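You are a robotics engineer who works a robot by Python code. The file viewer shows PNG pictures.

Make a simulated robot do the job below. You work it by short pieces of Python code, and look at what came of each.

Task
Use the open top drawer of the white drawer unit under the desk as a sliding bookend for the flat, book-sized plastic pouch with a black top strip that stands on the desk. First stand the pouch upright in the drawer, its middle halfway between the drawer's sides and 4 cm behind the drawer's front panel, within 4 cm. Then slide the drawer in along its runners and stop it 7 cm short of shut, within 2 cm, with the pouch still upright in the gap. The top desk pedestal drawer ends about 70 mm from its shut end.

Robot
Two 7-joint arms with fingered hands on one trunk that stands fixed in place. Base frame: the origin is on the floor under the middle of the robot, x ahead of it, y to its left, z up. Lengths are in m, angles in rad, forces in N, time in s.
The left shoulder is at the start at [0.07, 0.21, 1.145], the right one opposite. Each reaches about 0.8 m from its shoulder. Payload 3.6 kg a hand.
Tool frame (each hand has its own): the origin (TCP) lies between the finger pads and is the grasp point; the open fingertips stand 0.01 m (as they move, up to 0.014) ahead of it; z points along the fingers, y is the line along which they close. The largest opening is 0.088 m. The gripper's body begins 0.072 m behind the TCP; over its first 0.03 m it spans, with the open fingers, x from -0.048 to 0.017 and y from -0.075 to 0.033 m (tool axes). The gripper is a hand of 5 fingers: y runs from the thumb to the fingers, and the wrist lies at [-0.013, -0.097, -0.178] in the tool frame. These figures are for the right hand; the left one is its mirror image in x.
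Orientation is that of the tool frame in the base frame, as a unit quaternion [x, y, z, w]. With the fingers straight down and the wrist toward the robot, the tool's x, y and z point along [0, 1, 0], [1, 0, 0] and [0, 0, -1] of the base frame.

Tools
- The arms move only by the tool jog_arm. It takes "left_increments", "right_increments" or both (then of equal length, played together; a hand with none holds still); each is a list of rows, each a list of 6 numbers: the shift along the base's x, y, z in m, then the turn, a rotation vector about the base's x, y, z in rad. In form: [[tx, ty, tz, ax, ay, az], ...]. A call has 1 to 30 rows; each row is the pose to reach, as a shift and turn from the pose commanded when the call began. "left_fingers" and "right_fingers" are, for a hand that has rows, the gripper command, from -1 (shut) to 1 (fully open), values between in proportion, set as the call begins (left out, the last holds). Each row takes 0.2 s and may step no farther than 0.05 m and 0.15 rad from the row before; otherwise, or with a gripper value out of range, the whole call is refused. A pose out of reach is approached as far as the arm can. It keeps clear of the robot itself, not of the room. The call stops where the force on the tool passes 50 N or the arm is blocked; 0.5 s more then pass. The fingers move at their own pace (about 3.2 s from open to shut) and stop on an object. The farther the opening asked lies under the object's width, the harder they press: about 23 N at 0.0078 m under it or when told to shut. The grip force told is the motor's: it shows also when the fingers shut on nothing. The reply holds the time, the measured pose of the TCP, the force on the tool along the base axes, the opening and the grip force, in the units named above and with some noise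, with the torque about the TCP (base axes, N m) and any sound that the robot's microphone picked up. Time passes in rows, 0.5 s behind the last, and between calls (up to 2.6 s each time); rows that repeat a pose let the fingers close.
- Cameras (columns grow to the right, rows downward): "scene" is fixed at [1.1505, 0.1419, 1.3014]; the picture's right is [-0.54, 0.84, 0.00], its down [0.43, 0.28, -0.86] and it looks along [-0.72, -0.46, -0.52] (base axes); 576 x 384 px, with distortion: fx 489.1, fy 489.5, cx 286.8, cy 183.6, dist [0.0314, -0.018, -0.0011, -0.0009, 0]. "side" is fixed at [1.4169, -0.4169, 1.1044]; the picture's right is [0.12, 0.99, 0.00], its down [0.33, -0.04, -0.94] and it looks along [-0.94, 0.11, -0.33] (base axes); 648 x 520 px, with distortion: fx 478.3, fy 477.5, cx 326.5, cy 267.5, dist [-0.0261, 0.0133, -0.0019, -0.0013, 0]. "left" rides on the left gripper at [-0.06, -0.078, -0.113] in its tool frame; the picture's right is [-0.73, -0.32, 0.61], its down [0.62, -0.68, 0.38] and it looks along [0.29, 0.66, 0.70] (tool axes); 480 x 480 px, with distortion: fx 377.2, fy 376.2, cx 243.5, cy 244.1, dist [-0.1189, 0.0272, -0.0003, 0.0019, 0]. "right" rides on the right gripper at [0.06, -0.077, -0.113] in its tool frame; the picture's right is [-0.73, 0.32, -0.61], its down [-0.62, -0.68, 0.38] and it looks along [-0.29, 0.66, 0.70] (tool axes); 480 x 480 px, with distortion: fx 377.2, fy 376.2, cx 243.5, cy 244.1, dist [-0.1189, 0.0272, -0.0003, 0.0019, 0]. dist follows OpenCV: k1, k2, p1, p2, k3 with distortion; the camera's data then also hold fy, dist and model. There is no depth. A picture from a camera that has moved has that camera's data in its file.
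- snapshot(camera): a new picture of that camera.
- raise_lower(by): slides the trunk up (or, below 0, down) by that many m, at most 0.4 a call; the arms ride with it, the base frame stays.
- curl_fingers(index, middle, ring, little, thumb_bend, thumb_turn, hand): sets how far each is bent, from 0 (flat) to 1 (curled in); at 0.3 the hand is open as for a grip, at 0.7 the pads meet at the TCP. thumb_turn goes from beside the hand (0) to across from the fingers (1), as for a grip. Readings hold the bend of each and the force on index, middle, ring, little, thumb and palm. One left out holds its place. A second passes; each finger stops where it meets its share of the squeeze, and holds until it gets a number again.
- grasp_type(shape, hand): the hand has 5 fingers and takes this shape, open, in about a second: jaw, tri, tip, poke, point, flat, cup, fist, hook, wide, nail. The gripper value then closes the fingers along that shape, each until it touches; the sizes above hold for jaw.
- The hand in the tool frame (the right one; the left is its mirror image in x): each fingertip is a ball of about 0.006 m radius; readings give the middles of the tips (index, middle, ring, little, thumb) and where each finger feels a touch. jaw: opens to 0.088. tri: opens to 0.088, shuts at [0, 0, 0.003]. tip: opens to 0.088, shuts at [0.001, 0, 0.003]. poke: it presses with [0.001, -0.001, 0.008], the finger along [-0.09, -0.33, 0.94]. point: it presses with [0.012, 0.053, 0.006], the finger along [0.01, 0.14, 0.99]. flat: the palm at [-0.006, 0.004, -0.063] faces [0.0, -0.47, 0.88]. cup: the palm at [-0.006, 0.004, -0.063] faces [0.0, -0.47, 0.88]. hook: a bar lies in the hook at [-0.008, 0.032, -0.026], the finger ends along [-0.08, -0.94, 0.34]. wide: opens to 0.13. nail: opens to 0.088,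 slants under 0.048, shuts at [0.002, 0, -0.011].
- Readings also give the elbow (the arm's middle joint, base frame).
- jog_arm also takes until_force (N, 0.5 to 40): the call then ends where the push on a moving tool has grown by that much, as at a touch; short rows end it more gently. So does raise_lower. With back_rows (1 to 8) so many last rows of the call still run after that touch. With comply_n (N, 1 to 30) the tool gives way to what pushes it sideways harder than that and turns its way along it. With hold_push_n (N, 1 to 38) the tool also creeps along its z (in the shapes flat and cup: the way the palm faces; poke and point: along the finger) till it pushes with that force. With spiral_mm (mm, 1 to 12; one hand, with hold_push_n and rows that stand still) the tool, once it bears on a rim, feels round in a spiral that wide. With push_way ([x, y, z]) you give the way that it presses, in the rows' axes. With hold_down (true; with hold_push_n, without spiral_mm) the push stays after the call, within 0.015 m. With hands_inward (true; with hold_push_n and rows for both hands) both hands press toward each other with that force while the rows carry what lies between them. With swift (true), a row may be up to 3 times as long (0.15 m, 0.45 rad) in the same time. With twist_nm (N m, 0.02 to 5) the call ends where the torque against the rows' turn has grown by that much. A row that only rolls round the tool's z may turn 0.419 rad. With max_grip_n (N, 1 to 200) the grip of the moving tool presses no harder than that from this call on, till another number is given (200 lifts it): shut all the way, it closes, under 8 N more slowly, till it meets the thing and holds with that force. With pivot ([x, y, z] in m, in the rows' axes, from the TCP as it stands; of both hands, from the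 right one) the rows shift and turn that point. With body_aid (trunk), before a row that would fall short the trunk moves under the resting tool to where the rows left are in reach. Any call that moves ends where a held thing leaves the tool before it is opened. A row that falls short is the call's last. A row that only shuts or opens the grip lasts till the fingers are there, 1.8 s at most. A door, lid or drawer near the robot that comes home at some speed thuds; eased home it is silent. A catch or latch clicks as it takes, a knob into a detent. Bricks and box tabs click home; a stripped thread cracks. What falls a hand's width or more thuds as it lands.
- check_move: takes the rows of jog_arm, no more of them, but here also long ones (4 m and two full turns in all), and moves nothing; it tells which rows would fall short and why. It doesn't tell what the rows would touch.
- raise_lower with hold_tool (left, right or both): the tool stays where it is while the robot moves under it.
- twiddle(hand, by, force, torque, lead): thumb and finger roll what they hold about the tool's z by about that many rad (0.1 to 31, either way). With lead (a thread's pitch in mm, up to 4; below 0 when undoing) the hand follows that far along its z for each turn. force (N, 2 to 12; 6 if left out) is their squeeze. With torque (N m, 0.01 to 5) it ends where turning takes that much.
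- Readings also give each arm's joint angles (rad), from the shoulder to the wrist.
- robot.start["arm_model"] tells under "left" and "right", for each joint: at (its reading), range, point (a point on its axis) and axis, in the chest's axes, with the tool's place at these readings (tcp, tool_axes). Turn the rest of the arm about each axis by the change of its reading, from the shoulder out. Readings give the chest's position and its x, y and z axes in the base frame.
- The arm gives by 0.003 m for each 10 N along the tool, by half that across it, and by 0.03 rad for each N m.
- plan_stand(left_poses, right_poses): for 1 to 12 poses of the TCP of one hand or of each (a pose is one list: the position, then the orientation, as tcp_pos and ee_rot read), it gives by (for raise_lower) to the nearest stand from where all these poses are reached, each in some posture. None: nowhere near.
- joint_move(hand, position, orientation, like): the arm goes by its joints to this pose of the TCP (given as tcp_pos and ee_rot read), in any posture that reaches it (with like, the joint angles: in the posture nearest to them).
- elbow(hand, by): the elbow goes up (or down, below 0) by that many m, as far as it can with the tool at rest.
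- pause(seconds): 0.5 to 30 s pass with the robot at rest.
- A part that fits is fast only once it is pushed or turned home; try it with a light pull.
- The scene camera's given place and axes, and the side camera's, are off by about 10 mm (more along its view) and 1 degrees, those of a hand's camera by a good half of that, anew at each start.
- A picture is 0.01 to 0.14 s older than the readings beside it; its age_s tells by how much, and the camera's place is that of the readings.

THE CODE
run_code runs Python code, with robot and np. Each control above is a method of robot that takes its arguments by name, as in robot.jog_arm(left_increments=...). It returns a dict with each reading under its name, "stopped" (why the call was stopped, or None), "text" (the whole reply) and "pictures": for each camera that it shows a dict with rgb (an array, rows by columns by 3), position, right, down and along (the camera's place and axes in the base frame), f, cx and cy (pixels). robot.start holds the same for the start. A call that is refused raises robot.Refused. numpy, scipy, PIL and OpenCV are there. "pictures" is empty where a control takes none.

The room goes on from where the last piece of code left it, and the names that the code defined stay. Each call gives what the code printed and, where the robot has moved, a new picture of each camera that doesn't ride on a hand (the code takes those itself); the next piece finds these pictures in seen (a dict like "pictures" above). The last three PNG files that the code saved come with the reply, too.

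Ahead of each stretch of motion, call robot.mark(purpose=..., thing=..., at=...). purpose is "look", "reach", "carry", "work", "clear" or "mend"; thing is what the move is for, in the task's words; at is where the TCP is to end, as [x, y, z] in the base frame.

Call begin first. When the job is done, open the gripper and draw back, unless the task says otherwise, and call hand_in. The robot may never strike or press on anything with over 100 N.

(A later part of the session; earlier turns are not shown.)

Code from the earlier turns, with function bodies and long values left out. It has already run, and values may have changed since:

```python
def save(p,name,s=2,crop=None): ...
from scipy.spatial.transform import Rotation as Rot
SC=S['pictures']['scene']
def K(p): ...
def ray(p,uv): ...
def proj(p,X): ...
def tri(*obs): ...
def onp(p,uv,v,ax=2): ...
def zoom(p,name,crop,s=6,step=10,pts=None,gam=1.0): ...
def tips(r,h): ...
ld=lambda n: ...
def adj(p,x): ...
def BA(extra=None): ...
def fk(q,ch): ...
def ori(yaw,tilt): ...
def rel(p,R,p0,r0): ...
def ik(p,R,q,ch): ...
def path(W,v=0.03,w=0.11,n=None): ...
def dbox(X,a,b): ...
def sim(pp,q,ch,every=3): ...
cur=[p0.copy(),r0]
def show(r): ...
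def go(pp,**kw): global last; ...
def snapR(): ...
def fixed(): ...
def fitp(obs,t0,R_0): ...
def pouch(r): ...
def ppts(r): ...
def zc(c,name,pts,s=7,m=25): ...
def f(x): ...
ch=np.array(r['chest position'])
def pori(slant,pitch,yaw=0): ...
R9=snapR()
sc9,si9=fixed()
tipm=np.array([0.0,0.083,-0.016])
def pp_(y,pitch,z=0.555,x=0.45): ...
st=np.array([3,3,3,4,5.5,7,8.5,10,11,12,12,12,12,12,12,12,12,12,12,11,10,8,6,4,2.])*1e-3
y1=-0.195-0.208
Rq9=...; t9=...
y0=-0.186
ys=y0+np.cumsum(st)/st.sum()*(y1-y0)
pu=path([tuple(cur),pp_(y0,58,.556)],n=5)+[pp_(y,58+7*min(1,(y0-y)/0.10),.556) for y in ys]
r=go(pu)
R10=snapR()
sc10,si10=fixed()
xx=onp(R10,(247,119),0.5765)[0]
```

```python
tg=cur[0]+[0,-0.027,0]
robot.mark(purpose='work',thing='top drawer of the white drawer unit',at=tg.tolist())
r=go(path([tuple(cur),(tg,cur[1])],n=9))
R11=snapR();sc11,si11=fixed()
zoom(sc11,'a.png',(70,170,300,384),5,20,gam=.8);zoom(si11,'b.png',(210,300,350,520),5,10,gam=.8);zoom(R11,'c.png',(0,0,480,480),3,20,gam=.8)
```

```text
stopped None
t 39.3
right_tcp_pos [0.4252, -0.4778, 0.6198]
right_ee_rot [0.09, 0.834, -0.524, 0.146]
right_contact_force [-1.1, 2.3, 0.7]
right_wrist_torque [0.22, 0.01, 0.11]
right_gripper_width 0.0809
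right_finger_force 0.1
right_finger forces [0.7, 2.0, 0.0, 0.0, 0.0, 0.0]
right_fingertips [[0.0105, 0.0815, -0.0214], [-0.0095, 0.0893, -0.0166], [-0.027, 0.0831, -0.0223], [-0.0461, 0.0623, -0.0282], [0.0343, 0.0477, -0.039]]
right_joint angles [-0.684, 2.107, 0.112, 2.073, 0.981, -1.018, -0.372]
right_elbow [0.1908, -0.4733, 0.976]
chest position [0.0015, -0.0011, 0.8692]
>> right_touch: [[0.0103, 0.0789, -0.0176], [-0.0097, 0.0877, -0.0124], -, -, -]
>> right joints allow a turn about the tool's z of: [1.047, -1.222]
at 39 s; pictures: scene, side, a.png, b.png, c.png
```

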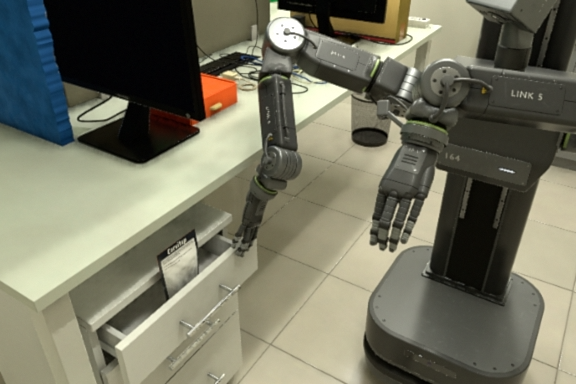

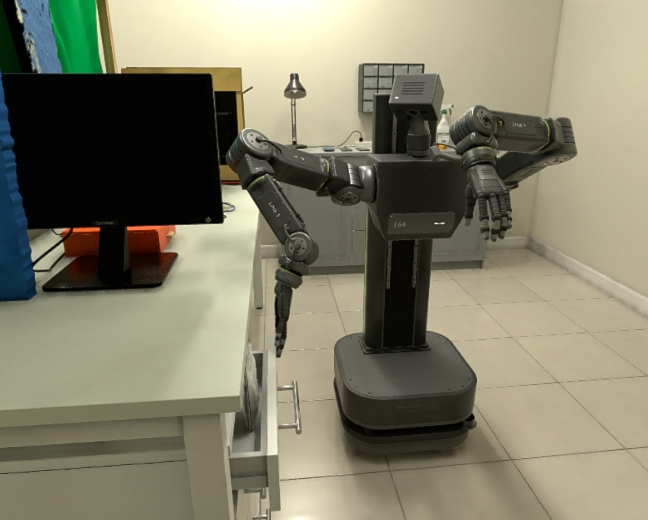

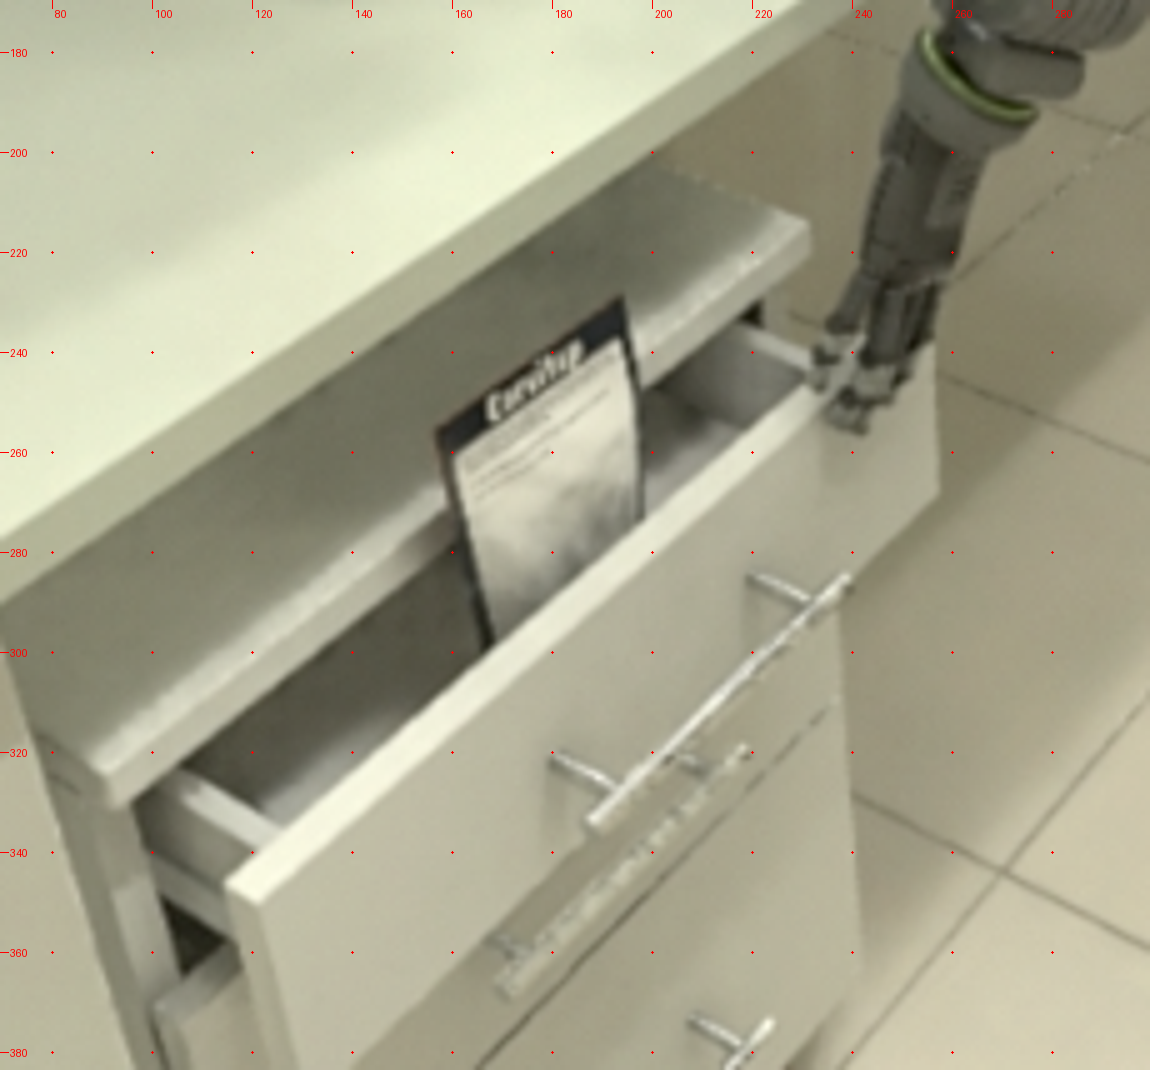

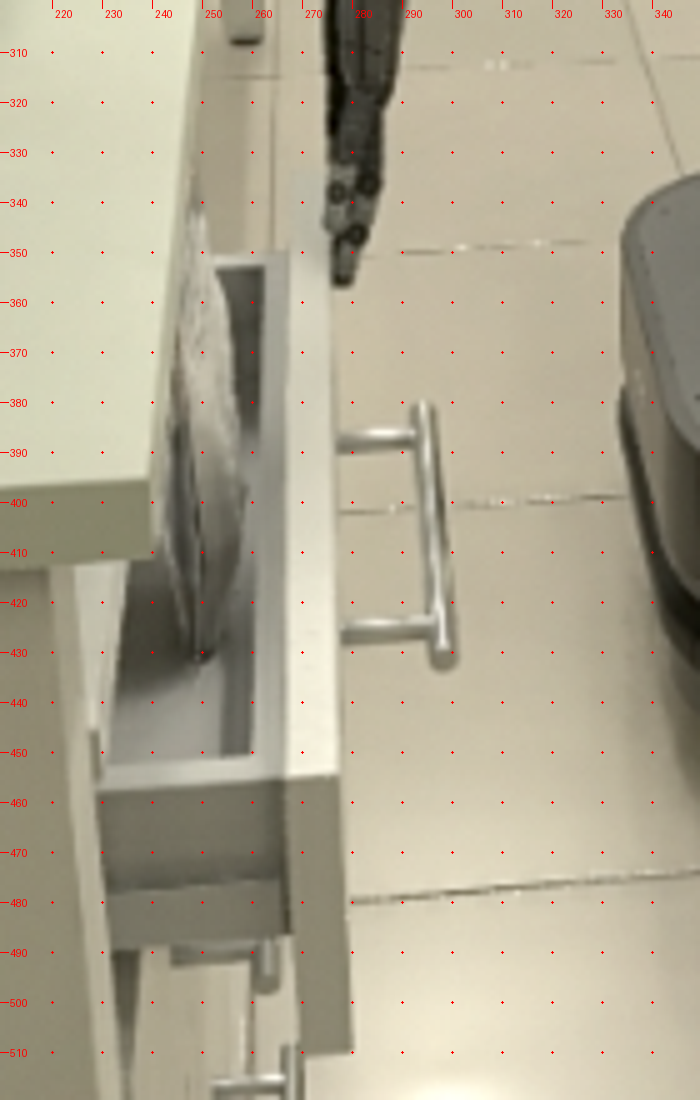

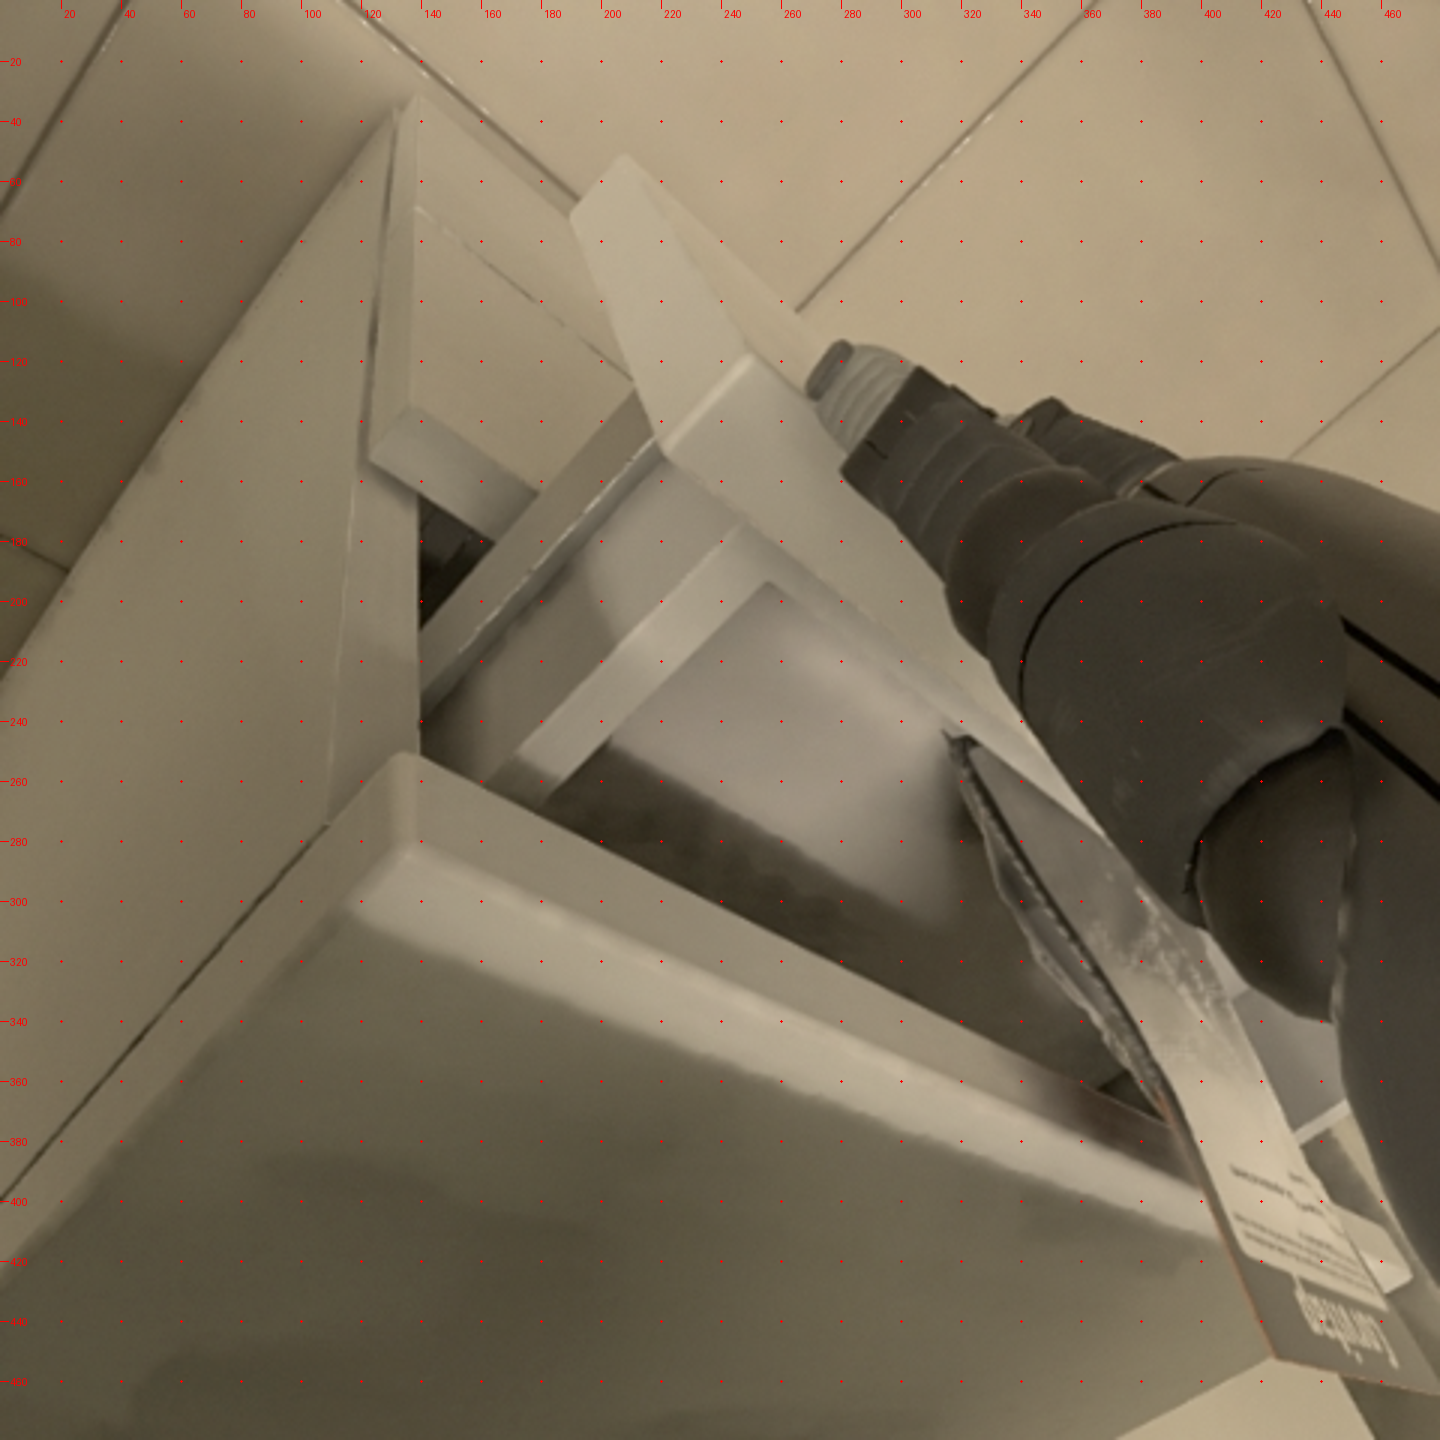

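```python
g1=onp(si11,(298,431),0.6825,0)[1]-onp(si11,(263,496),0.6825,0)[1]
g2=onp(R11,(189,71),xx,0)[1]-onp(R11,(122,152),xx,0)[1]
g3=onp(sc11,(114.5,346.5),0.805,0)[1]-onp(sc11,(101,371),0.805,0)[1]
print(g1,g2,g3)
assert abs(np.mean([g1,g2,g3])-0.07)<0.008
tg=cur[0]+[-0.02,0.14,0.11]
robot.mark(purpose='clear',thing='top drawer of the white drawer unit',at=tg.tolist())
r=go(path([tuple(cur),(cur[0]+[0,0.04,0.004],cur[1]),(tg,cur[1])],v=0.025))
sc12,si12=fixed()
zoom(sc12,'a.png',(70,170,300,384),4,20,gam=.8,pts=[(114.5,346.5),(156.5,255.5),(194,228)]);zoom(si12,'b.png',(210,300,350,520),4,10,gam=.8,pts=[(298,431)])
save(np.vstack([SC['rgb'],sc12['rgb']]),'c.png',1.6)
```

```text
0.07240000000000002 0.07080000000000003 0.07050000000000001
stopped None
t 42.0
right_tcp_pos [0.4064, -0.3387, 0.73]
right_ee_rot [0.09, 0.832, -0.527, 0.146]
right_contact_force [0.6, -0.5, -0.2]
right_wrist_torque [0.01, -0.02, -0.01]
right_gripper_width 0.0809
right_finger_force 0.0
right_finger forces [0.0, 0.0, 0.1, 0.0, 0.1, 0.0]
right_fingertips [[0.0099, 0.0797, -0.0202], [-0.0093, 0.0889, -0.0154], [-0.0259, 0.0825, -0.02], [-0.0461, 0.0623, -0.0282], [0.0343, 0.0477, -0.039]]
right_joint angles [-0.562, 2.372, 0.449, 2.325, 1.393, -1.286, -0.201]
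right_elbow [0.212, -0.4132, 1.0484]
chest position [0.0016, -0.001, 0.8692]
>> right joints allow a turn about the tool's z of: [0.524, -0.698]
at 42 s; pictures: scene, side, a.png, b.png, c.png
```

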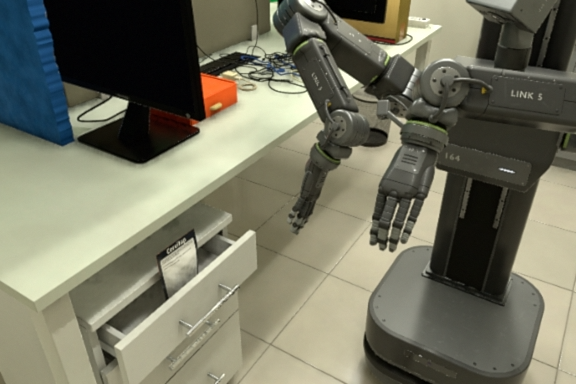

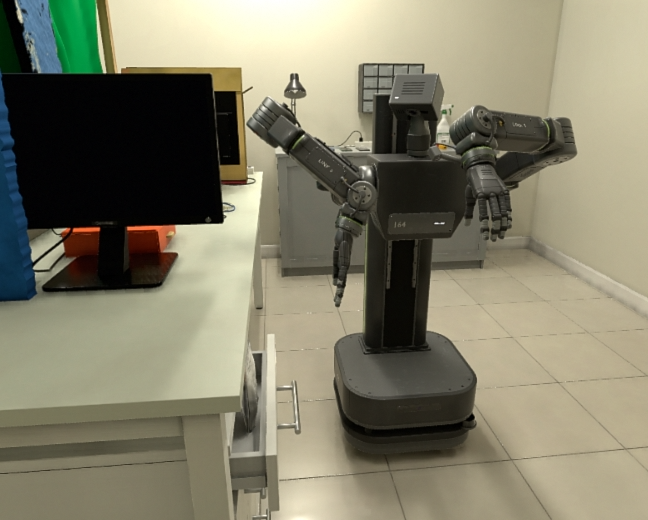

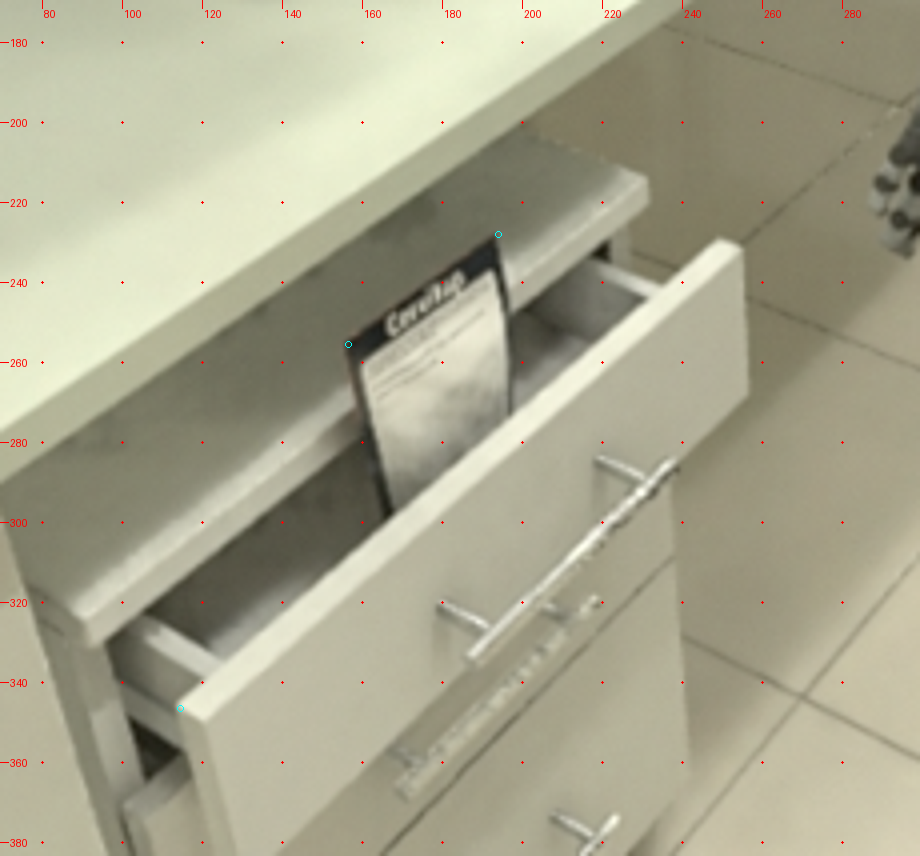

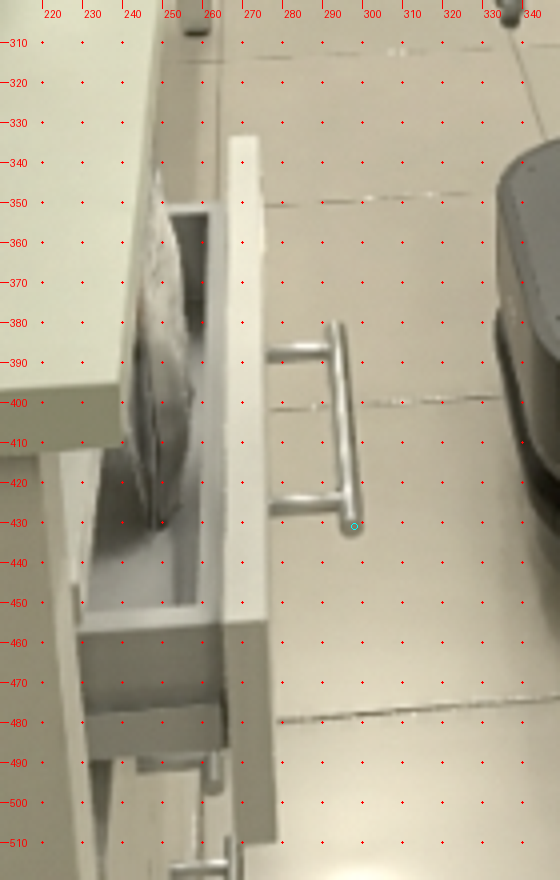

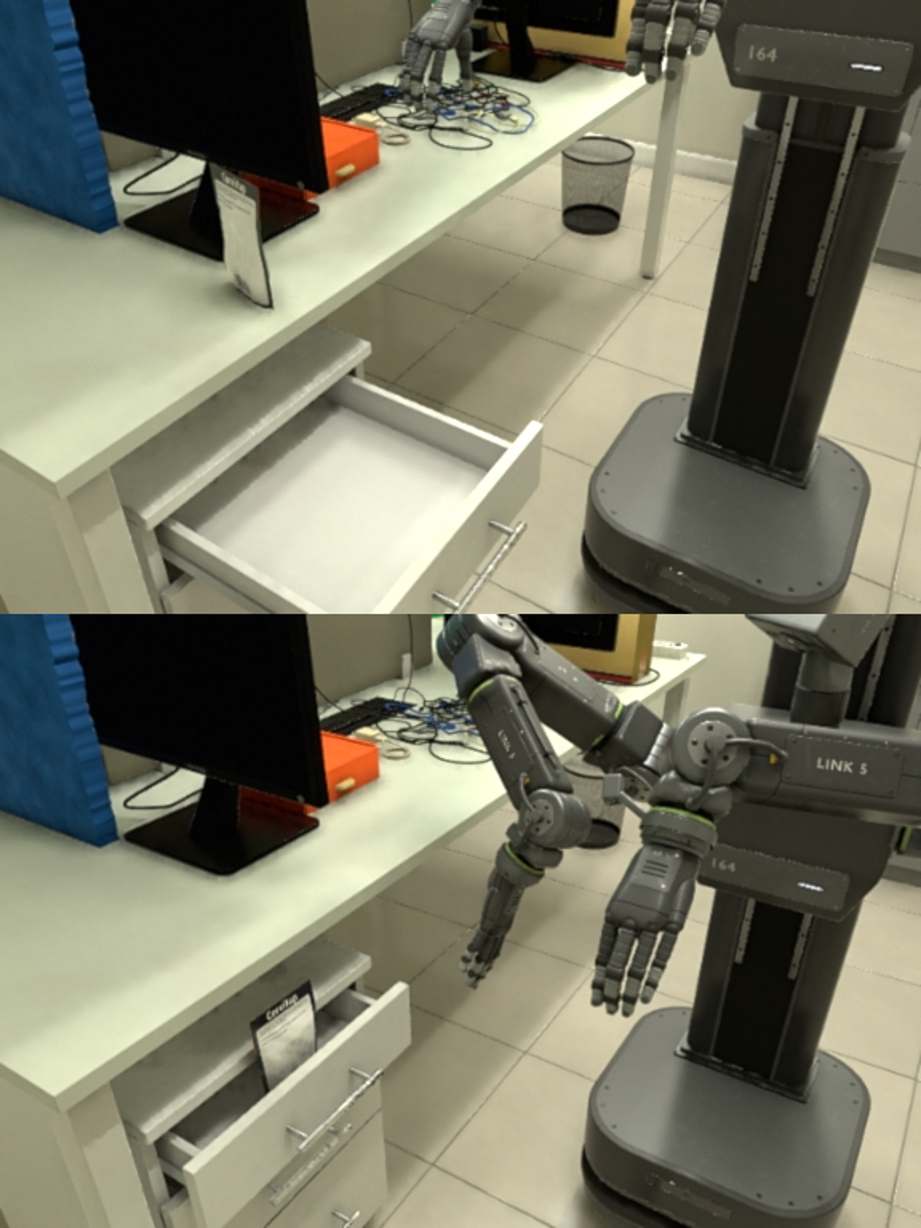

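Request:
hand_in()

```text
Handed in.
```

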